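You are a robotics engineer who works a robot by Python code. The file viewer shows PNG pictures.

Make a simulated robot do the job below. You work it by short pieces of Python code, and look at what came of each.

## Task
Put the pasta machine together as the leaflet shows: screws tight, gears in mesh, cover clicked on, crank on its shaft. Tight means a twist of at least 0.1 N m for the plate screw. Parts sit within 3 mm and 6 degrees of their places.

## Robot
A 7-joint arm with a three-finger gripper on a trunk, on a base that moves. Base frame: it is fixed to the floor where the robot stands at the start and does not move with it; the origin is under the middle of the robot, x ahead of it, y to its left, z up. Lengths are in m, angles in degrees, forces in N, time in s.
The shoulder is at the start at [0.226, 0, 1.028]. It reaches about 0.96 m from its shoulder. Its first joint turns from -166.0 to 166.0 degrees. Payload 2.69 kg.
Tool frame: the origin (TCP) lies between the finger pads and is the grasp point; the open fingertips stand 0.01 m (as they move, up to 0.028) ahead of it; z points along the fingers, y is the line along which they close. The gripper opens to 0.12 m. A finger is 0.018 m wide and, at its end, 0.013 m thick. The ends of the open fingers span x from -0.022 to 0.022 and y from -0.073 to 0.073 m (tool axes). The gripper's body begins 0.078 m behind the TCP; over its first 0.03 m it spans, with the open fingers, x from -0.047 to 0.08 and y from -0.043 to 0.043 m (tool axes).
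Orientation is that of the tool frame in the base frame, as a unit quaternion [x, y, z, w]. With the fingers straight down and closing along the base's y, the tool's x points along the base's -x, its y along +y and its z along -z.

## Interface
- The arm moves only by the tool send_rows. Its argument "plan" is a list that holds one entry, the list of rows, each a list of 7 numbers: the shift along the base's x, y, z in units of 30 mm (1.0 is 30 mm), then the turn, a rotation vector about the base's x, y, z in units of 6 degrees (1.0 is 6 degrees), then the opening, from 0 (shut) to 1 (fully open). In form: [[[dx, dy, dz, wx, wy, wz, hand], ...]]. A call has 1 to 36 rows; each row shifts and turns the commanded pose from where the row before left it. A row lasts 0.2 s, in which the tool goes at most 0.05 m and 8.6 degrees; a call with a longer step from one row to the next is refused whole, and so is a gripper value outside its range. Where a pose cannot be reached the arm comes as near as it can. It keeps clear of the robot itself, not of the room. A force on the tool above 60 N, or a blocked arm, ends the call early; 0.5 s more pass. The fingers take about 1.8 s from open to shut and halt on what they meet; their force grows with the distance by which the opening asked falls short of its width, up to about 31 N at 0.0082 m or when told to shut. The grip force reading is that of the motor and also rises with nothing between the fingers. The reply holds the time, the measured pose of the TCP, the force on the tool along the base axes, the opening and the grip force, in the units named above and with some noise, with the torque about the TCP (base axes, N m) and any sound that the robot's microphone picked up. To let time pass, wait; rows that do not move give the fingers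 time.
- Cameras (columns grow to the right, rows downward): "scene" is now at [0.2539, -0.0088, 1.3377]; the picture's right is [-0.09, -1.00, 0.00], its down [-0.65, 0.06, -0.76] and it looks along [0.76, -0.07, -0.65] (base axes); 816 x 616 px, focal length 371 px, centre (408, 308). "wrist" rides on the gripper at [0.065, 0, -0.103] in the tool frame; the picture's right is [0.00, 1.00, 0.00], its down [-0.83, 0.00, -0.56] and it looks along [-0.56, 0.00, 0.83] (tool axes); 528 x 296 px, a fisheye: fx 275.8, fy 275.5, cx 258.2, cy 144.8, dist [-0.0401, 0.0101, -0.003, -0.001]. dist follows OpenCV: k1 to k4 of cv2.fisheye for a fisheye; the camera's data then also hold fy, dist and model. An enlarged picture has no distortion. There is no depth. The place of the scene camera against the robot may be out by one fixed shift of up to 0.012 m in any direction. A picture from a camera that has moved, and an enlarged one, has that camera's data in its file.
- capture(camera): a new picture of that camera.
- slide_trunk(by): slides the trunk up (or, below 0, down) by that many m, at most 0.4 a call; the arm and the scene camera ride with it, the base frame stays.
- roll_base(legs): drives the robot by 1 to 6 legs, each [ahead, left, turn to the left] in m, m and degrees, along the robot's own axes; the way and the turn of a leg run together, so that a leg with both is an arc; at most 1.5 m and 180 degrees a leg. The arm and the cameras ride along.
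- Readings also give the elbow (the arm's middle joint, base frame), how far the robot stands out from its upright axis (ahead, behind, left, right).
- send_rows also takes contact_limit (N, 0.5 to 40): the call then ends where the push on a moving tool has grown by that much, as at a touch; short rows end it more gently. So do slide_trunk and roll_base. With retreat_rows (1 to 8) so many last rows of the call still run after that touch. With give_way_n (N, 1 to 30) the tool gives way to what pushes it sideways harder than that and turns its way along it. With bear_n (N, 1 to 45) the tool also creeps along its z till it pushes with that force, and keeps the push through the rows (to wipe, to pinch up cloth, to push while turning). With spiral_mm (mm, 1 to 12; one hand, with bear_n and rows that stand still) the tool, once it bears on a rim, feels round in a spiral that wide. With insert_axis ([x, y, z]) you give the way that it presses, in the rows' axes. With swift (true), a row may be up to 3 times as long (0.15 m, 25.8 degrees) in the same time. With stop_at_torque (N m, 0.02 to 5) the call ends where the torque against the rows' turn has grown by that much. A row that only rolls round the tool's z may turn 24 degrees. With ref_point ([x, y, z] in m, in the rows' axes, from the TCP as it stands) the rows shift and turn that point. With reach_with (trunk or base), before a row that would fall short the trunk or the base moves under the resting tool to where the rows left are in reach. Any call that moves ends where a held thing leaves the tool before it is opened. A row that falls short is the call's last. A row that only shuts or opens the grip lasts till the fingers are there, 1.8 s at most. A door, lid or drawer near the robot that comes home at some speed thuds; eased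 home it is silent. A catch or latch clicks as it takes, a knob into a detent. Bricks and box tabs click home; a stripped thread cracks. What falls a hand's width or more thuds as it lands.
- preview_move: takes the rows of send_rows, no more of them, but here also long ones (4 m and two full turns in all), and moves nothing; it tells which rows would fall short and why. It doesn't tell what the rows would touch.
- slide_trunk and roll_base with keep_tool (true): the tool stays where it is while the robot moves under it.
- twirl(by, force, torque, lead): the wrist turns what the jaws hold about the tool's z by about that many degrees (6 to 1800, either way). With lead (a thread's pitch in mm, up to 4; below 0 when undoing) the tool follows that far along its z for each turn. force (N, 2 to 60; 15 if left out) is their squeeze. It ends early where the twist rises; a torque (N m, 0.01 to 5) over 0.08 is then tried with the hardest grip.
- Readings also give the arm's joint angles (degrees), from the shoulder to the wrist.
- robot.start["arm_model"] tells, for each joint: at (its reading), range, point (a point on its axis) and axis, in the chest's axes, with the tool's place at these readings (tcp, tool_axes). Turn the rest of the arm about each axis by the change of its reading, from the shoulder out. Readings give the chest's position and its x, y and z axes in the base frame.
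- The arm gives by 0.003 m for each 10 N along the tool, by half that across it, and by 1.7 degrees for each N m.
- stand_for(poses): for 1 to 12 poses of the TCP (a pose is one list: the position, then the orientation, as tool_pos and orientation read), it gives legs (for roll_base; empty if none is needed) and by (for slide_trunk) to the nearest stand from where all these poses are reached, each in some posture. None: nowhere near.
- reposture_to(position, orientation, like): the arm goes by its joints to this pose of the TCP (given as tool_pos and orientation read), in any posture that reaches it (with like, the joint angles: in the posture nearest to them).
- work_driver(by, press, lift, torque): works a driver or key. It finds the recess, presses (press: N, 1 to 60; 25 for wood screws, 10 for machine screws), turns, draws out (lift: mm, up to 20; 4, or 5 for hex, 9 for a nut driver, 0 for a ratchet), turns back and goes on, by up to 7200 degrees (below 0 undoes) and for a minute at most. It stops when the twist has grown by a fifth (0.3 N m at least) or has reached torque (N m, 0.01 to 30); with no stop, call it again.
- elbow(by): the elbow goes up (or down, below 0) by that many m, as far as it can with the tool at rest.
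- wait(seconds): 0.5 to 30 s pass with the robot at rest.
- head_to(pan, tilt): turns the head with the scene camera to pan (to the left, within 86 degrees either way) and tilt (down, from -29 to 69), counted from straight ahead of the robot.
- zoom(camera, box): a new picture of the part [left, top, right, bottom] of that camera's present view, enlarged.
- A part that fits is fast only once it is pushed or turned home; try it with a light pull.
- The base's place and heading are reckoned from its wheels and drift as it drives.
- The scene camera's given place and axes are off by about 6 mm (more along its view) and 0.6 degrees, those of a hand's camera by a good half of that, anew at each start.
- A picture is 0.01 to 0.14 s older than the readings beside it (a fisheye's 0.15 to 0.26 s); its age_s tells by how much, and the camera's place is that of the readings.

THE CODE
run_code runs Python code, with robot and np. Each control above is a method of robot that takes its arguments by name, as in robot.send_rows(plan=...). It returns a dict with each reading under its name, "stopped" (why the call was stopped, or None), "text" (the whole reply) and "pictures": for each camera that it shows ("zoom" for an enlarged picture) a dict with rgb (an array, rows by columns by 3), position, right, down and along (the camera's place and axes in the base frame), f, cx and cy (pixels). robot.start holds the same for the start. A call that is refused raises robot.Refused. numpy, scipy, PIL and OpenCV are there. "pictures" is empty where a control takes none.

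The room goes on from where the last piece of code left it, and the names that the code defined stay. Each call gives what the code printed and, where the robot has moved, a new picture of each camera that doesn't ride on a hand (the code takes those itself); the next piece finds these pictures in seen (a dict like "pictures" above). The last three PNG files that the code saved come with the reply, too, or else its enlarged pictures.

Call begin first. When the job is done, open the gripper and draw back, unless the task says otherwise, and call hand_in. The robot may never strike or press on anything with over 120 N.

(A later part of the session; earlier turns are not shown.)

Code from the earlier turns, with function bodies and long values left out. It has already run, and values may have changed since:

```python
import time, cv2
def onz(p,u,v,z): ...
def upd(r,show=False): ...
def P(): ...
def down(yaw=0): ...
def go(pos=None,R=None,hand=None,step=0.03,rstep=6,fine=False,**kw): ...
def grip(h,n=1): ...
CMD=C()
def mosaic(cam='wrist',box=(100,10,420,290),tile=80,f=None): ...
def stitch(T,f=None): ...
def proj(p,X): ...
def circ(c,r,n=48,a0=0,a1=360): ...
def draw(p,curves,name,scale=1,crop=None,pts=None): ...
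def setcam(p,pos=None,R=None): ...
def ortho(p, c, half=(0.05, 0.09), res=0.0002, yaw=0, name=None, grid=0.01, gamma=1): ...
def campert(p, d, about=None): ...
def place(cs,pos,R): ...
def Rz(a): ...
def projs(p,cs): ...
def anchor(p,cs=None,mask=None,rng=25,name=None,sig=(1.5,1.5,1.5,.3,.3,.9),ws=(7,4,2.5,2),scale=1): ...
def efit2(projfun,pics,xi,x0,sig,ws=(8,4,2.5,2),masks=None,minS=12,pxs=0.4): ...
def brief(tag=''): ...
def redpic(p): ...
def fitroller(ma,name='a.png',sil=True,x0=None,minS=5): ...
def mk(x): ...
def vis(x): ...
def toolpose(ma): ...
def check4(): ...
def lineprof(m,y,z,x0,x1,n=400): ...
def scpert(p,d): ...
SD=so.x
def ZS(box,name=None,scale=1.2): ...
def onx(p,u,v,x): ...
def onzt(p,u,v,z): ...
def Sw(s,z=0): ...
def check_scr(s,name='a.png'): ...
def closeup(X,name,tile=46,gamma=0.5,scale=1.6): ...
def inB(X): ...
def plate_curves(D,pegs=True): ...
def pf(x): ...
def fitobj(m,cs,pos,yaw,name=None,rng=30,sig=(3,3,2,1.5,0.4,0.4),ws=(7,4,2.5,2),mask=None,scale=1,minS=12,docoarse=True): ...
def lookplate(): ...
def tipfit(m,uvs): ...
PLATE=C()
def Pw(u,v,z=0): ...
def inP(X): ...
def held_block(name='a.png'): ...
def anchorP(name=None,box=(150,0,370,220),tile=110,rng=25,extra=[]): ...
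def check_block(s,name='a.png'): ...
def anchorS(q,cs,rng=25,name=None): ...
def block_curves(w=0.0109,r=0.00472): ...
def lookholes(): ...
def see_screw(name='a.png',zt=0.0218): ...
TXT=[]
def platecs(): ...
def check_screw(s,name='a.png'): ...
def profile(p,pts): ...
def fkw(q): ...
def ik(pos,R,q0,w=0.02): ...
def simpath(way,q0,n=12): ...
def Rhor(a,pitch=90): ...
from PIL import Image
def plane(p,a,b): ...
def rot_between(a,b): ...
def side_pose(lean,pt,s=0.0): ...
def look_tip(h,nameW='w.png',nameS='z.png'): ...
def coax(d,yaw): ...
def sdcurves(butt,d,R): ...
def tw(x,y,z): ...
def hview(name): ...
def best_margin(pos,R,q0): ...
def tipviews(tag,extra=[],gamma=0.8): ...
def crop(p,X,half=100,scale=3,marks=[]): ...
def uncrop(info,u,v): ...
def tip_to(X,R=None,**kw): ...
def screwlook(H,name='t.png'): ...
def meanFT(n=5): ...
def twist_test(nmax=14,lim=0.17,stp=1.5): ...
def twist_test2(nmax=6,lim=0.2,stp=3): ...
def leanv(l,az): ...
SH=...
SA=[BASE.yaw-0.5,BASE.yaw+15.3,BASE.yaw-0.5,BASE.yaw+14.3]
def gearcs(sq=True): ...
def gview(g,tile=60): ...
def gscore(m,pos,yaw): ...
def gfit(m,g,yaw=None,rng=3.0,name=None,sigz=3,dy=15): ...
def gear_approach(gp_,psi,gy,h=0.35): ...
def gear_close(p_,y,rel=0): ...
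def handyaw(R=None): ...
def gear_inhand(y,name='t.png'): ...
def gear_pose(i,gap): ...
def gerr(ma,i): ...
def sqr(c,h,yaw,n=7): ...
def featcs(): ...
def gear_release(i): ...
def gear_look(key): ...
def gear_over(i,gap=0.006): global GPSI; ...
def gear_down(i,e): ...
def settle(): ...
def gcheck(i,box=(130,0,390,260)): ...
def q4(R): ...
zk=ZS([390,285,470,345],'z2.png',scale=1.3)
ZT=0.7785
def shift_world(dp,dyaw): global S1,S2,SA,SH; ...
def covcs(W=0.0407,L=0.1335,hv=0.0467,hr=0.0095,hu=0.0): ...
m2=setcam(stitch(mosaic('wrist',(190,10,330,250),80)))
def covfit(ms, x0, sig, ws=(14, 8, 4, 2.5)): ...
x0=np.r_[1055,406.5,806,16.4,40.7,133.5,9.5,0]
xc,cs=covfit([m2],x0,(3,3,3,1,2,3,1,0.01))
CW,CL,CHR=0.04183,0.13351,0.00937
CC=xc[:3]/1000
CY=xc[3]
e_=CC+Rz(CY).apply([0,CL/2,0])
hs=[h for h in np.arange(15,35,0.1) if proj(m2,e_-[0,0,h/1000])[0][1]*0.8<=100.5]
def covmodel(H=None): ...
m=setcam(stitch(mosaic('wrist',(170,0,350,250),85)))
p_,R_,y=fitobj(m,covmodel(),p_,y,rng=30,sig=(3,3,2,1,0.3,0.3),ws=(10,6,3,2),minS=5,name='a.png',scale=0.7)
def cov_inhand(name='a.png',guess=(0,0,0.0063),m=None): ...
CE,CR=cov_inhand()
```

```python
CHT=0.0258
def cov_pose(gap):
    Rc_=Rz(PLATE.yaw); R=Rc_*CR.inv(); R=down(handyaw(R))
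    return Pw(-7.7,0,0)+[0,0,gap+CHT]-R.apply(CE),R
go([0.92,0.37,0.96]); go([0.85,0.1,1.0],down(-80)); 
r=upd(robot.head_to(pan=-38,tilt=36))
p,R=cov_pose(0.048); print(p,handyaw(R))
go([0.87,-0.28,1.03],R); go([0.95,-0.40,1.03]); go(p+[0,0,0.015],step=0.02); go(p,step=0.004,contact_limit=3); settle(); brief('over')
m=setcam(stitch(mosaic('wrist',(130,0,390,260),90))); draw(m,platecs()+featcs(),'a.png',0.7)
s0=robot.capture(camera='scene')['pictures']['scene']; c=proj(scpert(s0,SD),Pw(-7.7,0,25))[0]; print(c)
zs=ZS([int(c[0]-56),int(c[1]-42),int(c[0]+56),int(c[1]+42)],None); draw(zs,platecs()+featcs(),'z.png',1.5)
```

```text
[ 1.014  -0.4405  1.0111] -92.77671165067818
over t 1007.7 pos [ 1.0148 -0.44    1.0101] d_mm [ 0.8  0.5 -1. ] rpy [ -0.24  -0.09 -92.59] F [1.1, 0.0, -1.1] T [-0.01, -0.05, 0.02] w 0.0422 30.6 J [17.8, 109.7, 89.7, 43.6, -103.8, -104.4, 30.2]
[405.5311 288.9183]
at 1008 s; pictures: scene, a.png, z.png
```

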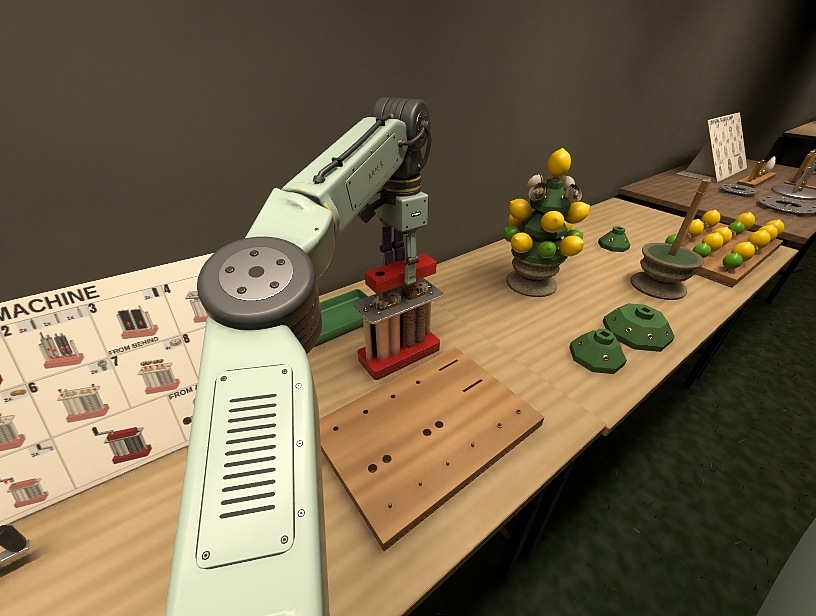

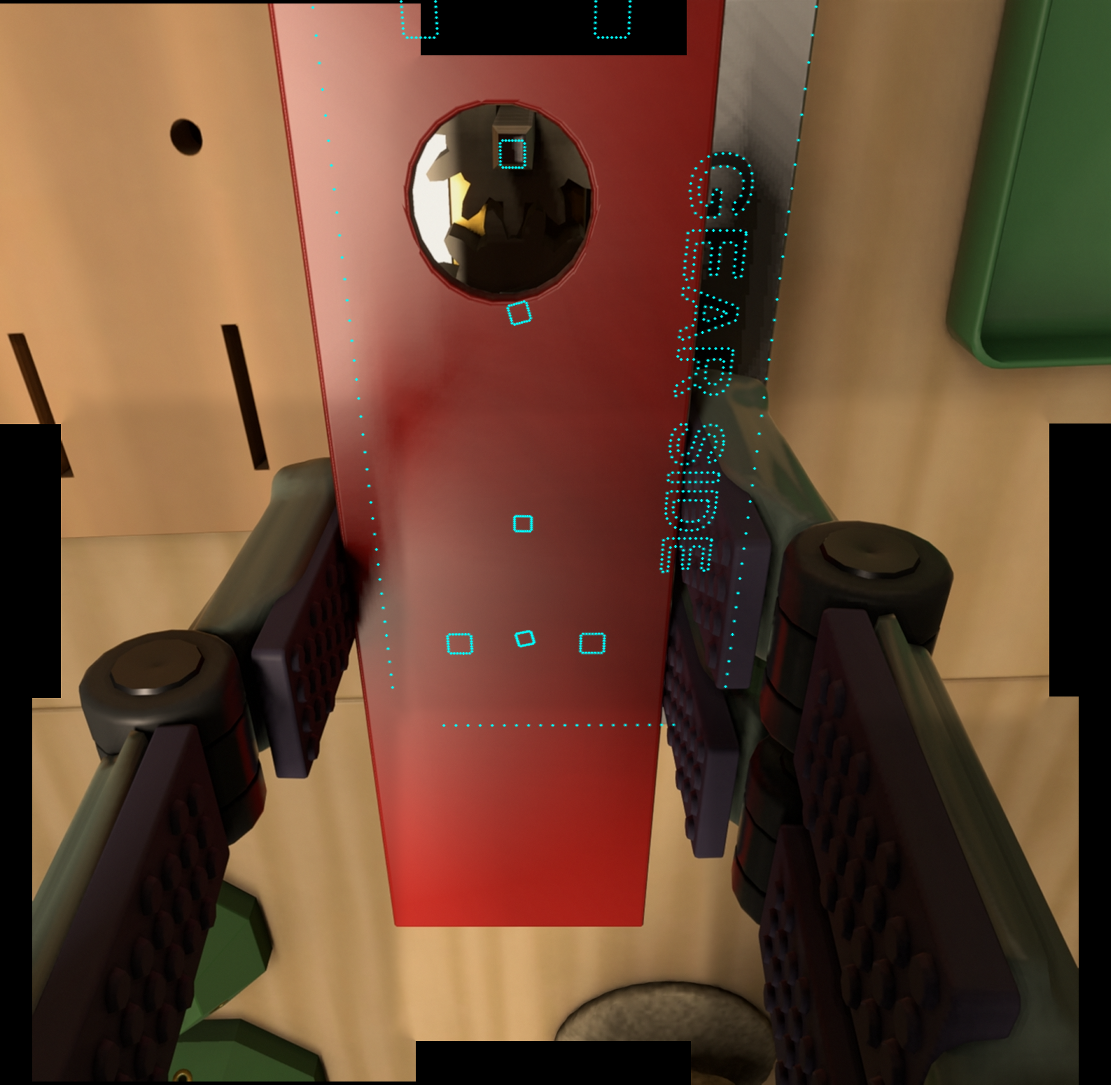

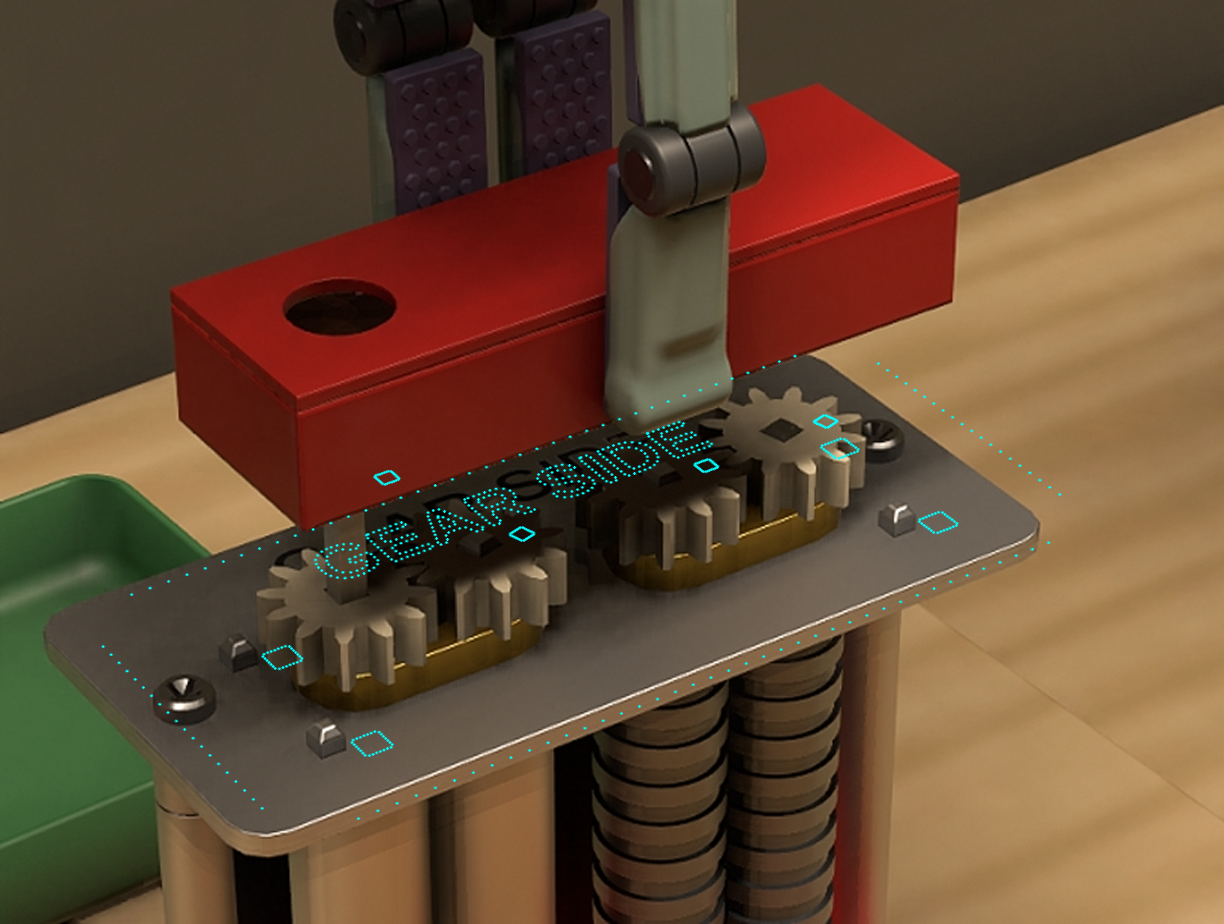

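```python
def covbox(p_,R_):
    a,b=CW/2,CL/2; cs=covmodel()
    cs+=[np.linspace([-a,-b,-CHT],[-a,b,-CHT],60),np.linspace([-a,b,-CHT],[a,b,-CHT],25)]
    cs+=[np.linspace([sx*a,sy*b,-0.003],[sx*a,sy*b,-CHT+0.001],12) for sx,sy in ((-1,1),(1,1),(-1,-1))]
    return place(cs,p_,R_)
def platenotext(): 
    cs=platecs(); return cs[:len(cs)-len(TXT)]
def ccheck():
    settle()
    m=setcam(stitch(mosaic('wrist',(130,0,390,260),90)))
    ce,cr=cov_inhand(None,m=m)
    cs=platecs()+sqr(SH[0],0.0016,SA[0],n=12)
    cpts=CMD.p+CMD.R.apply(ce); 
    poly=proj(m,cpts+(CMD.R*cr).apply(np.array([[sx*(CW/2+.001),sy*(CL/2+.002),0] for sx,sy in ((1,1),(1,-1),(-1,-1),(-1,1))])))
    hc=proj(m,cpts+(CMD.R*cr).apply([0,0.04642,0]))[0]
    from matplotlib.path import Path
    def mask(p,e,n):
        ins=np.array([cv2.pointPolygonTest(poly.astype(np.float32),(float(u),float(v)),False)>=0 for u,v in e])
        red=p['rgb'][np.clip(e[:,1].astype(int),0,p['rgb'].shape[0]-1),np.clip(e[:,0].astype(int),0,p['rgb'].shape[1]-1)]
        return (~ins & (e[:,1]<520))|(np.linalg.norm(e-hc,axis=1)<110)&(np.linalg.norm(e-proj(p,SH[0])[0],axis=1)<45)
    x,info=efit2(lambda x:[projs(campert(m,x),cs)],[m],np.zeros(6),np.zeros(6),(1.5,1.5,1.5,.3,.3,.6),ws=(14,8,4,2.5),masks=[mask],minS=6)
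    ma=campert(m,x); ma['d']=x; print('wrist anchor',x.round(2),info['inl'],info['n'],info['sd'].round(2))
    tp,tR=toolpose(ma); ctop=tp+tR.apply(ce); Rc_=tR*cr; cb=ctop-Rc_.apply([0,0,CHT])
    print('cover bottom centre in plate',inP(cb).round(2),'rot',(Rz(PLATE.yaw).inv()*Rc_).as_rotvec(degrees=True).round(2))
    draw(ma,cs+covbox(ctop,Rc_)[:5],'a.png',1,crop=(300,0,1300,700))
    s0=robot.capture(camera='scene')['pictures']['scene']; c=proj(scpert(s0,SD),Pw(-7.7,0,20))[0]
    zs=ZS([int(c[0]-56),int(c[1]-38),int(c[0]+48),int(c[1]+40)],None)
    za=anchorS(zs,platenotext()+featcs()[16+8:],rng=45)
    draw(za,platenotext()+featcs()[16:]+covbox(ctop,Rc_),'z.png',1.5)
    return inP(cb),(Rz(PLATE.yaw).inv()*Rc_).as_rotvec(degrees=True),za,ctop,Rc_
import sys,types
try: import matplotlib
except Exception:
    mp=types.ModuleType('matplotlib'); pp=types.ModuleType('matplotlib.path'); pp.Path=None; sys.modules['matplotlib']=mp; sys.modules['matplotlib.path']=pp
p,R=cov_pose(0.023)
go(p,step=0.003,contact_limit=3); brief('23')
cb,crv,za,ctop,Rc_=ccheck()
```

```text
23 t 1009.9 pos [ 1.0132 -0.4409  0.9857] d_mm [-0.8 -0.4 -0.4] rpy [ -0.24  -0.09 -92.59] F [0.4, 0.2, -0.5] T [0.01, -0.03, -0.02] w 0.0422 31.0 J [15.8, 107.6, 89.2, 48.1, -102.9, -102.3, 28.1]
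obj [1014.01 -440.16  979.45   -2.8    -0.56    0.04] inl 109 / 192 sd [0.02 0.03 0.05 0.02 0.04 0.13]
tool [0.35 0.01 6.68] rel [-0.56  0.01 -0.02]
wrist anchor [-0.74 -0.78 -0.06  0.16  0.06  0.32] 131 167 [0.1  0.06 0.38 0.08 0.13 0.08]
cover bottom centre in plate [-8.3 -1.  22.5] rot [-0.4   0.08  0.09]
anchor d [-3.67 -1.76 -0.23 -0.32  0.06 -0.23] shift [-32.   3.] inl 63 / 89 med 0.29
at 1010 s; pictures: scene, a.png, z.png
```

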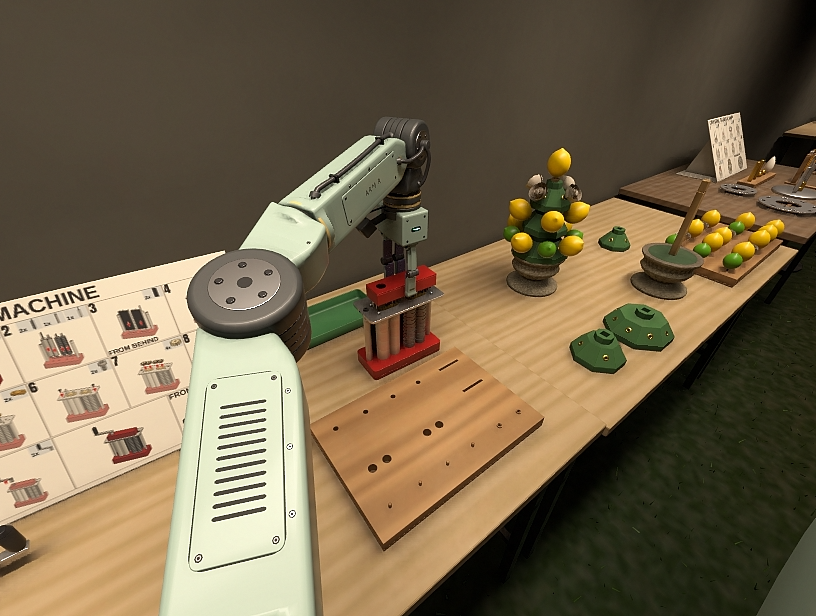

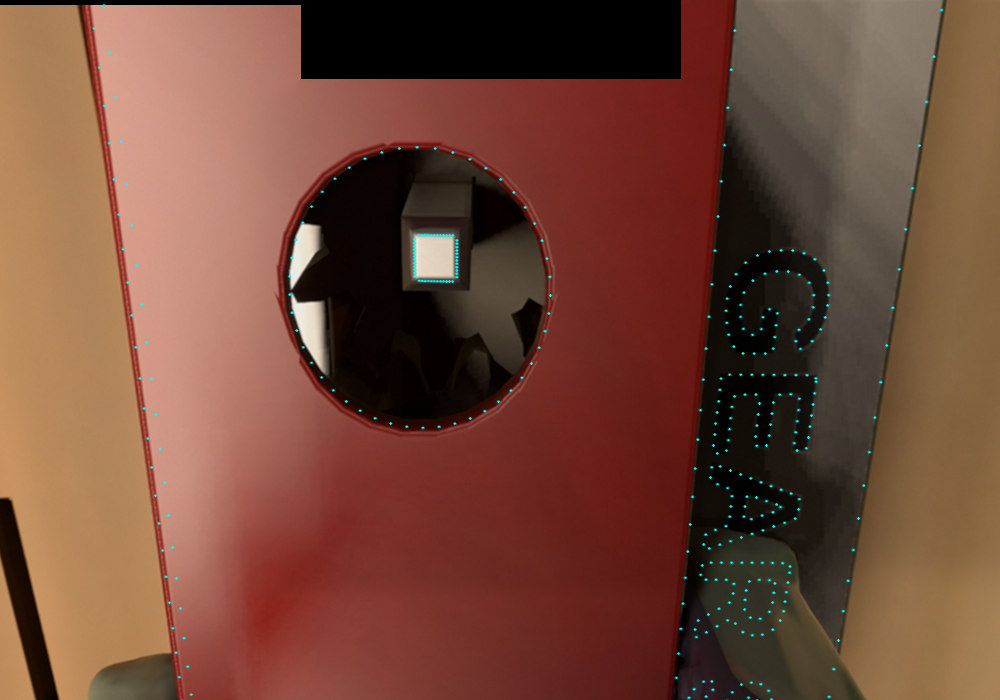

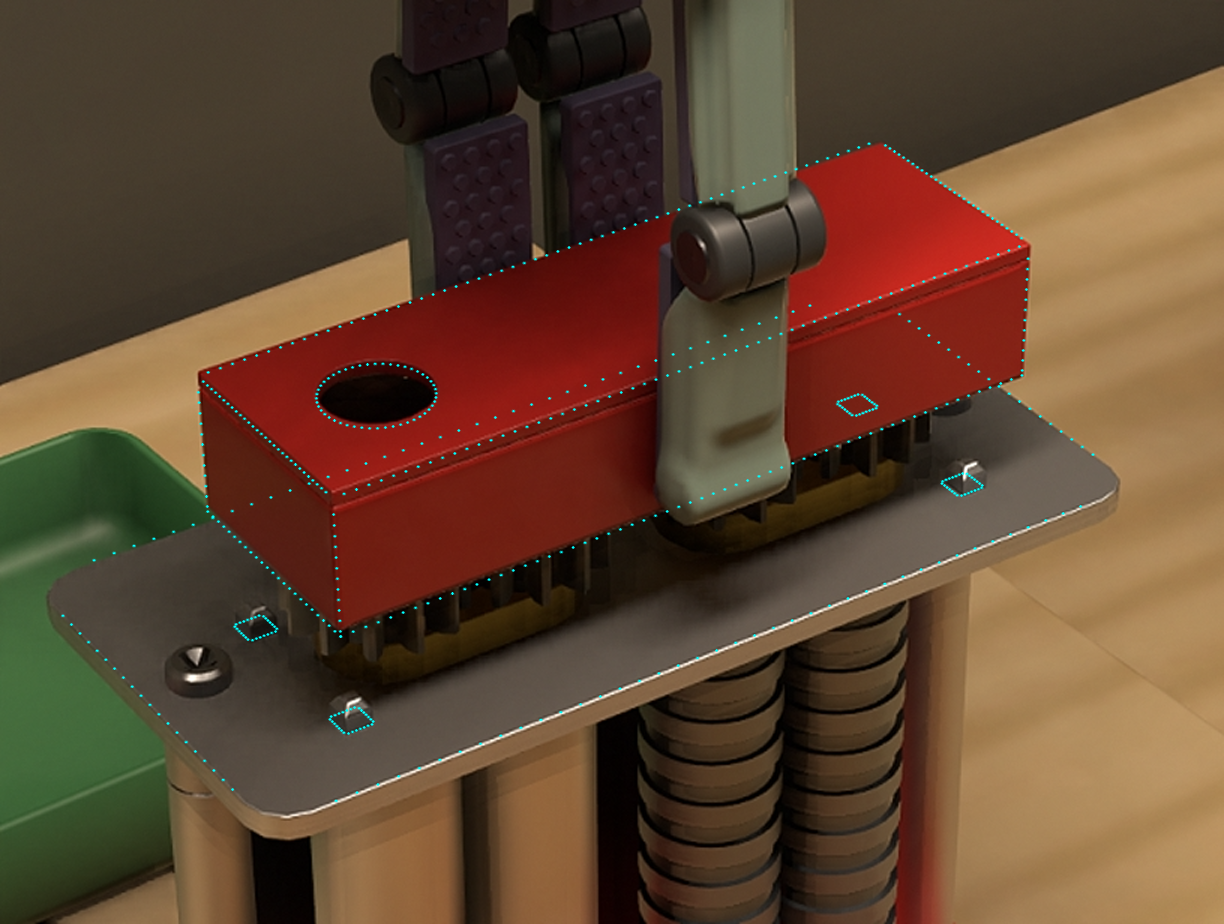

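```python
go(CMD.p+[0.0005,0.0009,-0.001],step=0.002,contact_limit=3)
go(CMD.p+[0,0,-0.0135],step=0.0015,contact_limit=3); brief('8')
cb,crv,za,ctop,Rc_=ccheck()
```

```text
8 t 1013.1 pos [ 1.0148 -0.4397  0.9718] d_mm [ 0.3 -0.1  0.2] rpy [ -0.24  -0.09 -92.59] F [-0.2, 0.6, -1.2] T [-0.01, 0.0, 0.01] w 0.0422 31.3 J [15.0, 107.3, 90.9, 49.7, -104.0, -100.5, 27.6]
obj [1014.4  -439.21  965.64   -2.71    0.02   -0.05] inl 142 / 191 sd [0.01 0.03 0.04 0.01 0.03 0.13]
tool [ 0.39 -0.1   5.99] rel [ 0.02 -0.05  0.07]
wrist anchor [-0.51 -0.35  1.26 -0.51  0.32  0.16] 116 153 [0.06 0.03 0.1  0.07 0.05 0.07]
cover bottom centre in plate [-7.9  0.3 10. ] rot [-0.5   0.25  0.02]
anchor d [-3.81 -1.62 -0.03 -0.32  0.06 -0.22] shift [-32.   3.] inl 61 / 70 med 0.25
at 1014 s; pictures: scene, a.png, z.png
```

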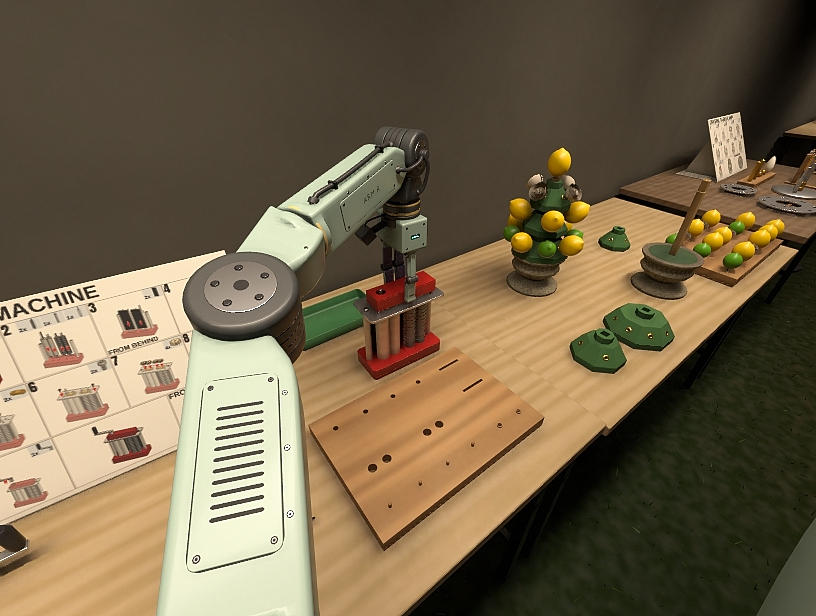

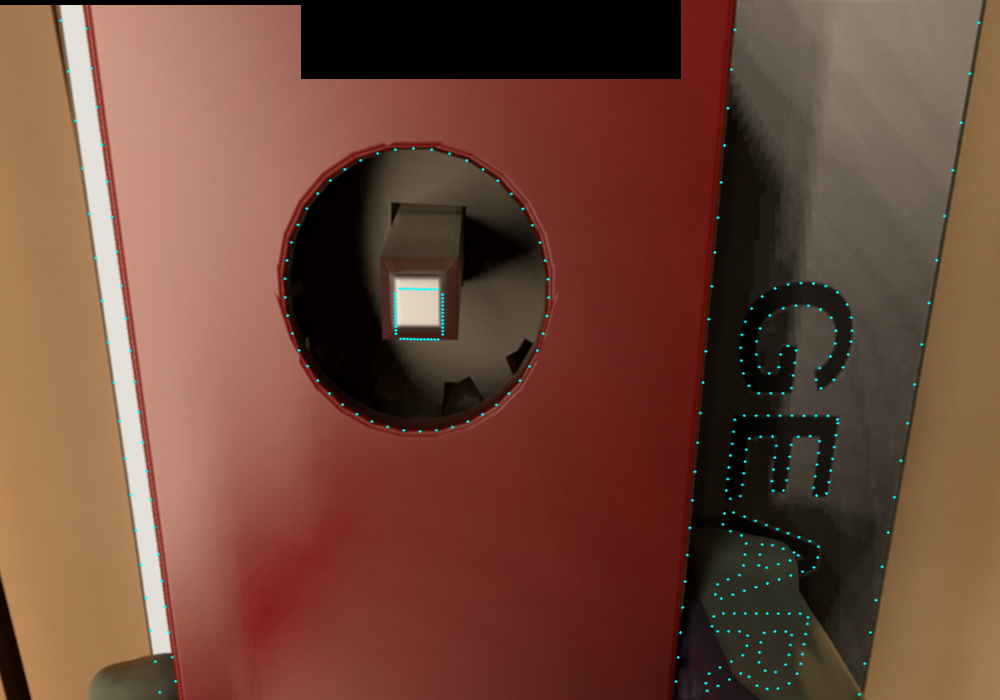

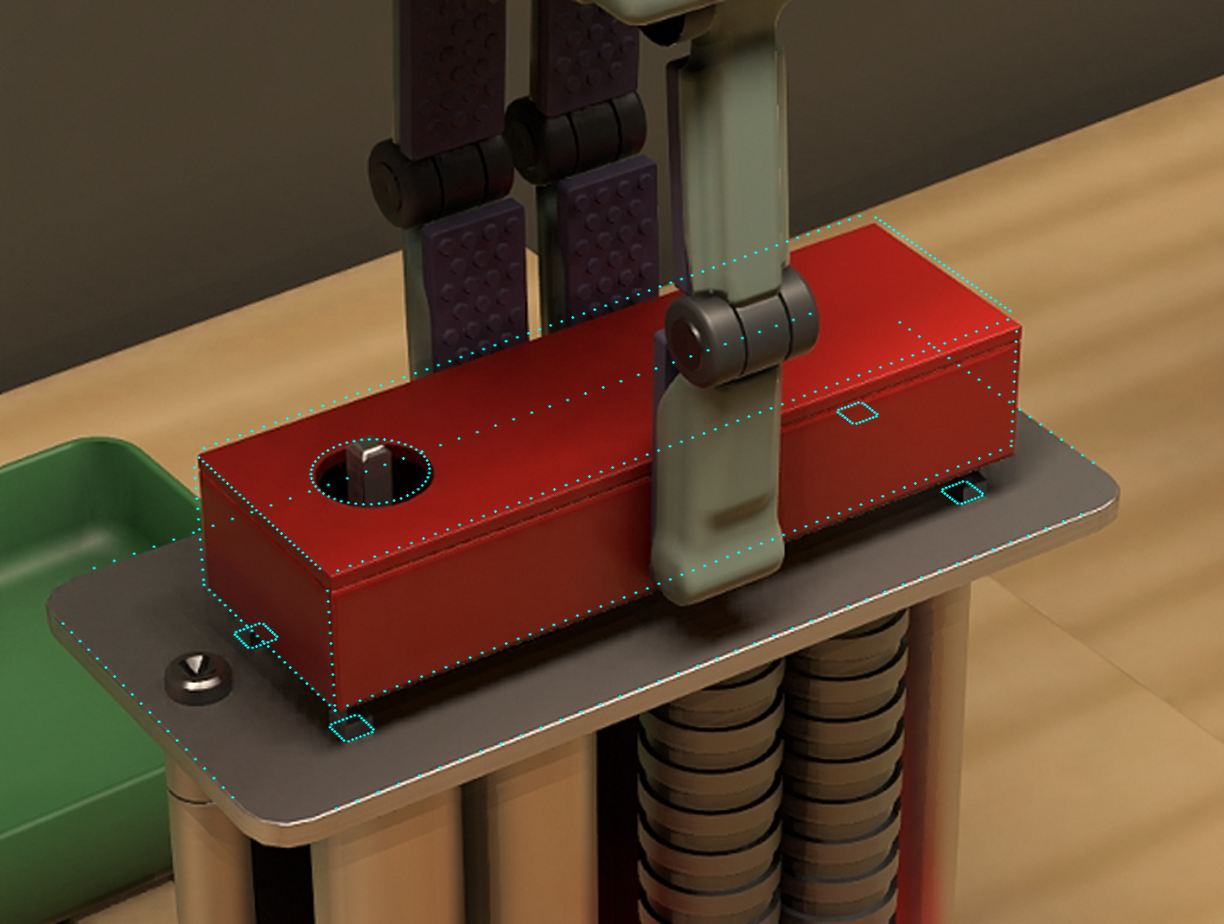

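```python
zc0=CMD.p[2]
r=go(CMD.p+[0,0,-0.012],step=0.001,contact_limit=4); brief('touch'); print(r['text'].split('head pan')[1]); print('went',(zc0-CMD.p[2])*1000)
cb,crv,za,ctop,Rc_=ccheck()
```

```text
STOPPED: stopped in row 11: the force on the tool changed by as much as was ask
  NOTE: ['heard: snap']
touch t 1016.4 pos [ 1.0146 -0.4393  0.9635] d_mm [0.1 0.3 0. ] rpy [  0.    -0.16 -92.84] F [-0.2, -1.6, 0.2] T [0.01, 0.02, -0.02] w 0.0422 31.3 J [14.3, 106.6, 90.7, 51.3, -103.5, -99.6, 26.9]
, tilt: [-37.9, 36.0]
heard: snap
stopped in row 11: the force on the tool changed by as much as was asked; the commanded pose now lies on the row's line, as far along as the tool got
went 8.130390912161722
obj [1014.41 -439.22  957.52   -2.71    0.02   -0.04] inl 146 / 191 sd [0.01 0.02 0.04 0.01 0.03 0.13]
tool [ 0.39 -0.1   5.98] rel [ 0.02 -0.04  0.06]
wrist anchor [-0.7  -0.21  0.8  -0.61  0.14  0.1 ] 126 146 [0.06 0.03 0.09 0.07 0.04 0.07]
cover bottom centre in plate [-8.   0.4  1.4] rot [-0.6   0.07 -0.05]
anchor d [-3.04 -3.45  0.07 -0.41  0.14 -0.3 ] shift [-42.   7.] inl 48 / 59 med 0.09
at 1017 s; pictures: scene, a.png, z.png
```

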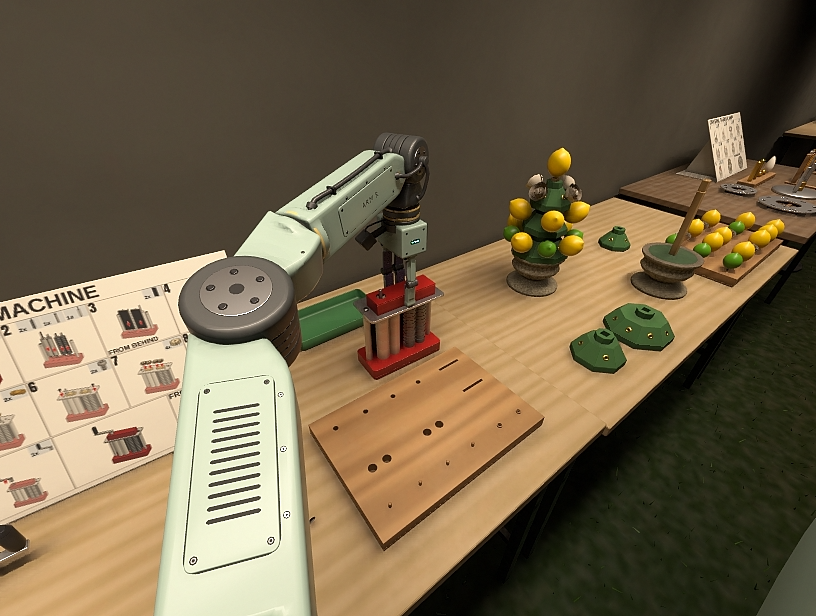

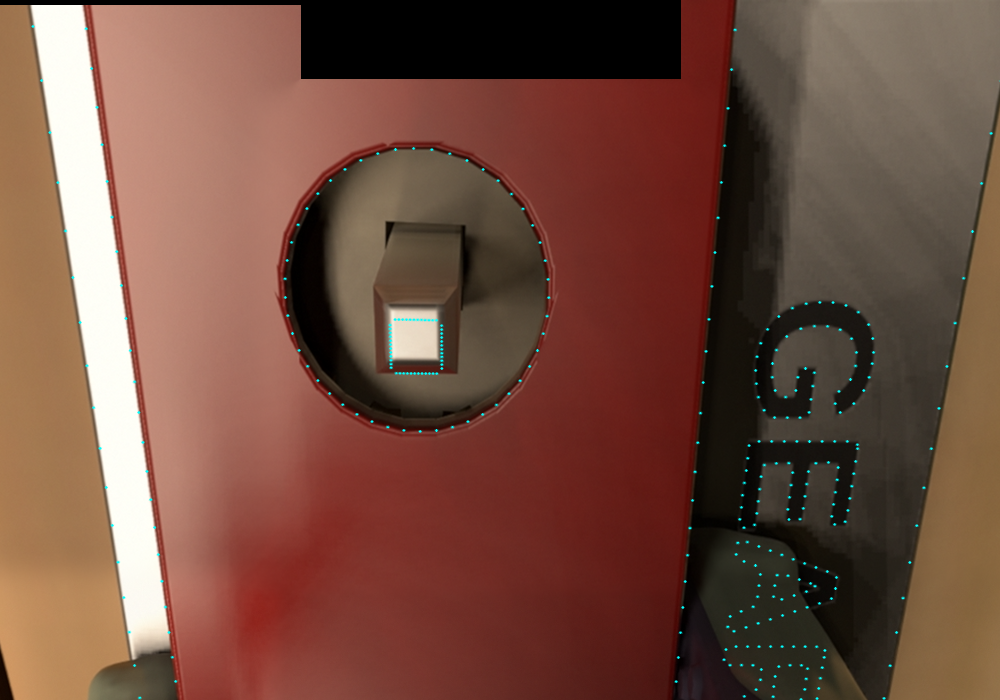

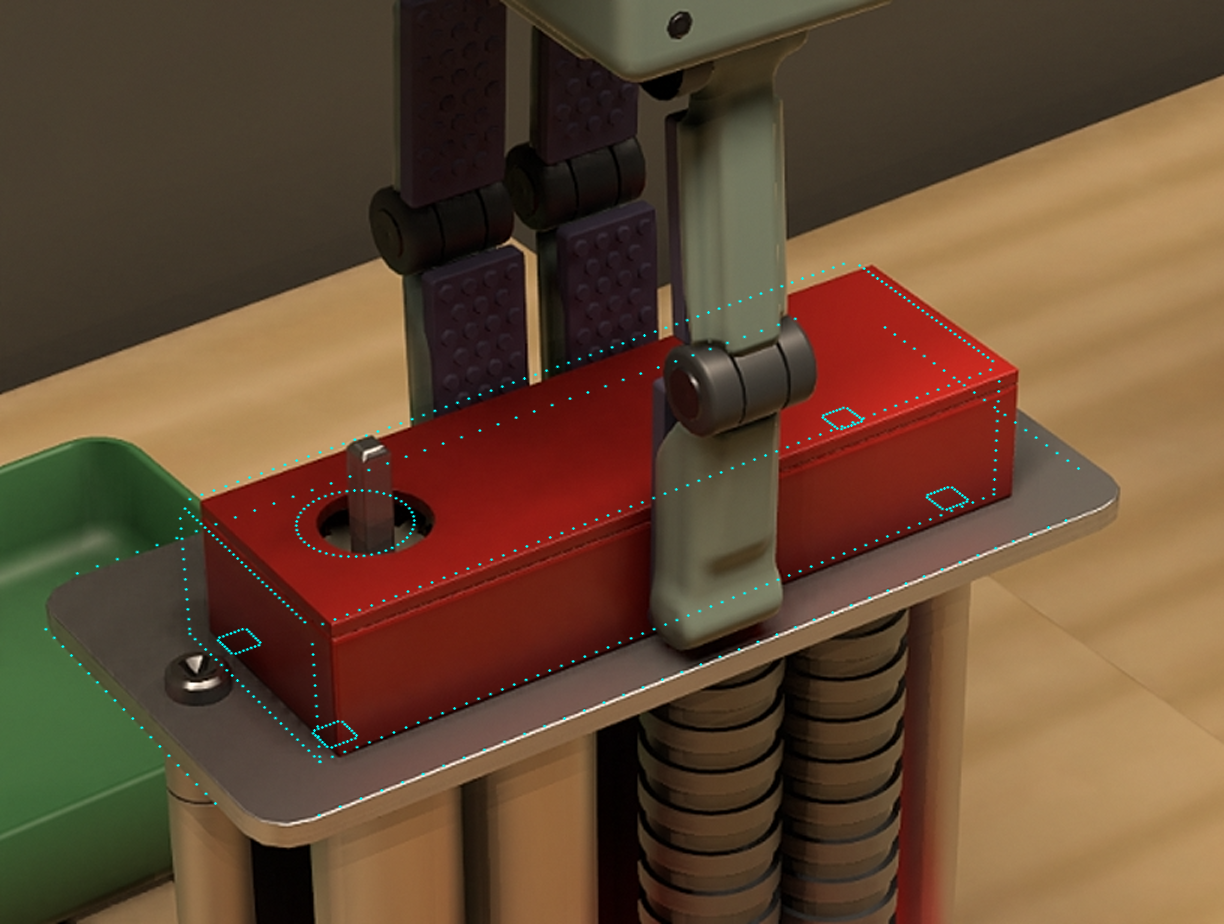

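```python
zs0=CMD.p[2]; print(P(),meanFT(4))
for i in range(7):
    go(CMD.p-[0,0,0.001],step=0.002); F_,T_=meanFT(2); print('press',F_,T_,P())
    if F_[2]>11: break
go([CMD.p[0],CMD.p[1],zs0],step=0.002); print('back',meanFT(3),P())
for i in range(4):
    go(CMD.p+[0,0,0.0008],step=0.002); F_,T_=meanFT(3); print('pull',F_,T_,P())
    if F_[2]<-3: break
go([CMD.p[0],CMD.p[1],zs0-0.001],step=0.002); print('back',meanFT(3),P())
```

```text
[ 1.0146 -0.4393  0.9635] (array([0.32, 0.07, 0.27]), array([-0.012,  0.008, -0.017]))
press [ 3.25 -2.95  2.8 ] [-0.01  -0.005 -0.015] [ 1.0145 -0.4392  0.9635]
press [ 2.35 -4.35  4.65] [ 0.005  0.025 -0.015] [ 1.0145 -0.4392  0.9635]
press [-0.45 -2.65  5.3 ] [0.065 0.035 0.01 ] [ 1.0145 -0.4392  0.9635]
press [ 1.4  -1.05  8.15] [ 0.095  0.005 -0.045] [ 1.0145 -0.4392  0.9635]
press [-1.05  1.15  8.4 ] [0.03 0.06 0.02] [ 1.0145 -0.4392  0.9635]
press [ 0.05  3.1  10.15] [0.005 0.115 0.005] [ 1.0145 -0.4393  0.9635]
press [-0.7   1.5  11.55] [ 0.05   0.11  -0.005] [ 1.0145 -0.4392  0.9635]
back (array([-0.13,  0.37, -0.77]), array([-0.023, -0.007,  0.02 ])) [ 1.0146 -0.4392  0.9635]
pull [ 0.1   0.37 -0.3 ] [-0.02  -0.007  0.033] [ 1.0146 -0.4392  0.9635]
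pull [-0.87  0.53 -2.77] [-0.033 -0.017 -0.007] [ 1.0146 -0.4392  0.9635]
pull [-1.97  0.83 -8.07] [-0.033 -0.037 -0.01 ] [ 1.0146 -0.4393  0.9635]
back (array([ 1.1 ,  2.77, -1.  ]), array([-0.   , -0.023, -0.01 ])) [ 1.0146 -0.4393  0.9635]
at 1032 s; pictures: scene
```

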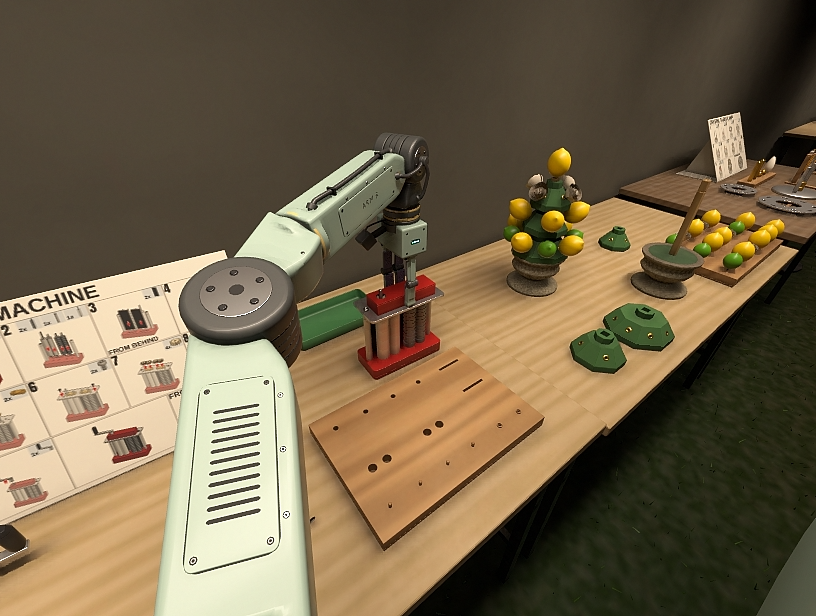

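```python
grip(0.38,2); grip(0.5); brief('open')
go(CMD.p+[0,0,0.015],step=0.005,contact_limit=4); go([CMD.p[0],CMD.p[1],1.015],step=0.015)
go(Pw(-7.7,25,0)*[1,1,0]+[0,0,1.015],hand=0.6,step=0.015); settle(); brief('up')
m=setcam(stitch(mosaic('wrist',(130,0,390,260),90)))
ma=anchor(m,cs=platecs(),rng=25)
p_,R_,y=fitobj(ma,covmodel(),Pw(-7.7,0,25.3),PLATE.yaw,rng=10,sig=(2,2,2,1,1,1),ws=(8,5,3,2),minS=5); print('cover top in plate',inP(p_),y-PLATE.yaw)
COVT=(p_,R_)
draw(ma,platecs()+place(covmodel(),p_,R_)+sqr(SH[0],0.0016,SA[0]),'a.png',1,crop=(350,0,1250,1200))
o=ortho(ma,SH[0],half=(0.012,0.012),res=0.00004,yaw=PLATE.yaw,grid=0.002,gamma=0.7,name='t.png')
```

```text
NOTE: ['mean force: [0.29, 0.66, -0.16]']
  NOTE: ['mean force: [-0.05, -0.19, 0.08]']
open t 1034.2 pos [ 1.013  -0.4399  0.9616] d_mm [-1.5 -0.3 -0.9] rpy [  0.    -0.16 -92.75] F [-0.6, -0.5, 0.2] T [0.03, -0.03, 0.01] w 0.0601 0.1 J [14.3, 106.3, 90.2, 51.3, -103.0, -99.8, 26.7]
up t 1037.6 pos [ 1.015  -0.4152  1.0146] d_mm [-0.  -0.  -0.4] rpy [  0.09  -0.24 -92.76] F [0.5, -0.7, -0.4] T [-0.01, -0.02, -0.01] w 0.0719 0.1 J [12.1, 110.5, 88.2, 50.7, -105.1, -103.9, 28.4]
anchor d [ 0.94 -0.23  0.92  0.08  0.43  0.19] shift [-3. -2.] inl 413 / 437 med 0.22
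obj [1013.92 -439.78  958.07   -2.57    0.13    0.46] inl 221 / 228 sd [0.02 0.03 0.08 0.02 0.05 0.18]
cover top in plate [-7.7  0.4 27. ] -0.003990079694944804
at 1038 s; pictures: scene, a.png, t.png
```

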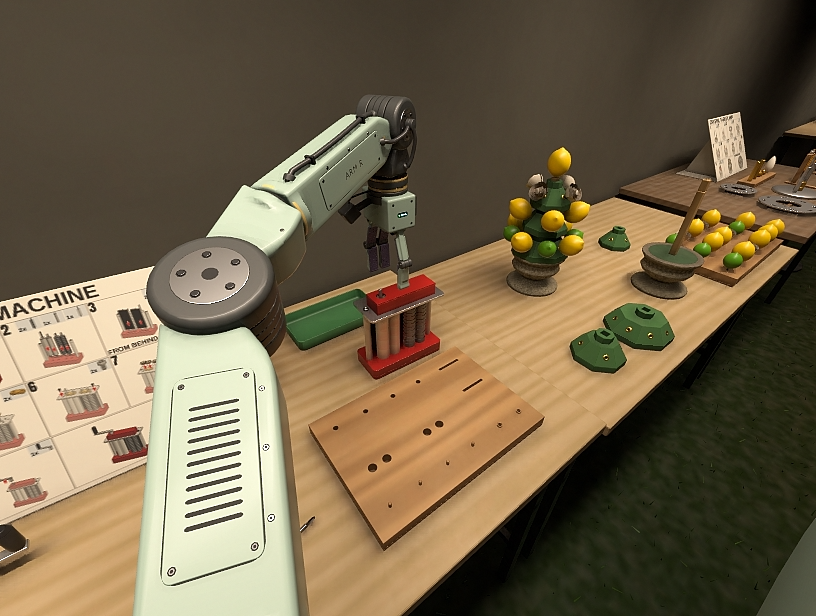

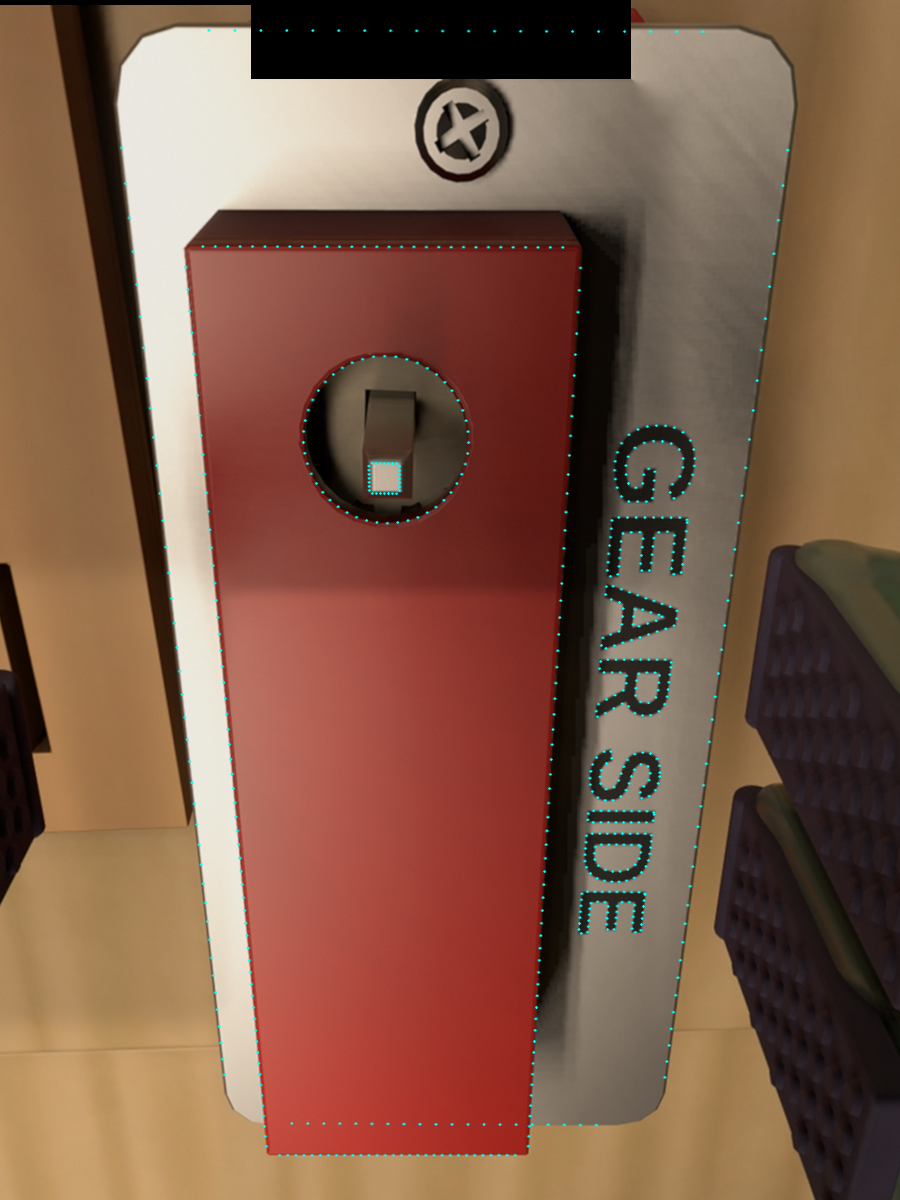

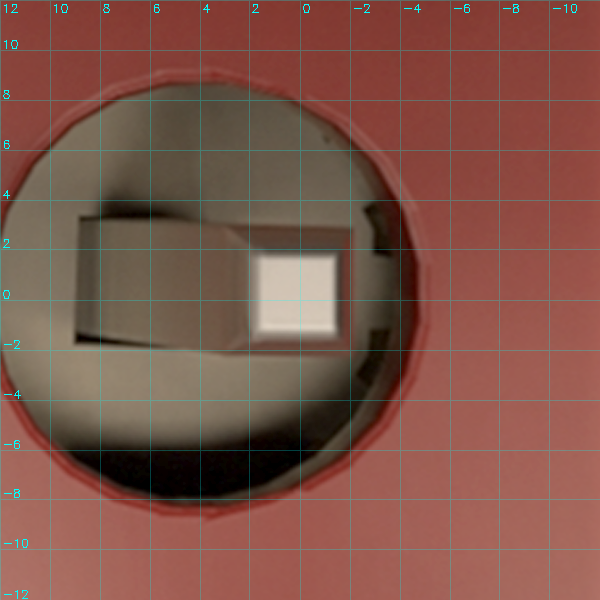

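```python
SH[0]=SH[0]+Rz(PLATE.yaw).apply([0.0002,0.00015,0]); SA[0]=PLATE.yaw-0.5
print([ (k,onz(zk,u/1.3,v/1.3,z).round(4)) for k,u,v,z in (('hub foot',402,452,ZT+0.011),('arm end',367,298,ZT+0.040),('handle top',866,260,ZT+0.085),('stand corner',472,657,ZT))])
go([0.88,-0.30,1.03]); r=upd(robot.head_to(pan=22,tilt=45))
go([0.86,0.0,1.0]); go([0.92,0.19,0.96],down(-90)); go([0.965,0.22,0.93],step=0.02,hand=0.5); settle(); brief('over crank')
k1=setcam(stitch(mosaic('wrist',(170,10,350,260),85))); Image.fromarray(k1['rgb']).save('a.png'); print(k1['rgb'].shape)
```

```text
[('hub foot', array([0.985 , 0.2496, 0.7895])), ('arm end', array([0.9854, 0.2564, 0.8185])), ('handle top', array([0.9844, 0.1807, 0.8635])), ('stand corner', array([0.9626, 0.2258, 0.7785]))]
over crank t 1047.1 pos [0.9686 0.2208 0.9307] d_mm [3.6 0.8 0.7] rpy [  0.     0.   -89.84] F [0.5, 0.3, 0.3] T [-0.06, -0.02, 0.01] w 0.06 0.1 J [-75.9, 100.9, 79.4, 96.5, -102.2, -99.2, 68.1]
(1528, 1146, 3)
at 1047 s; pictures: scene, a.png
```

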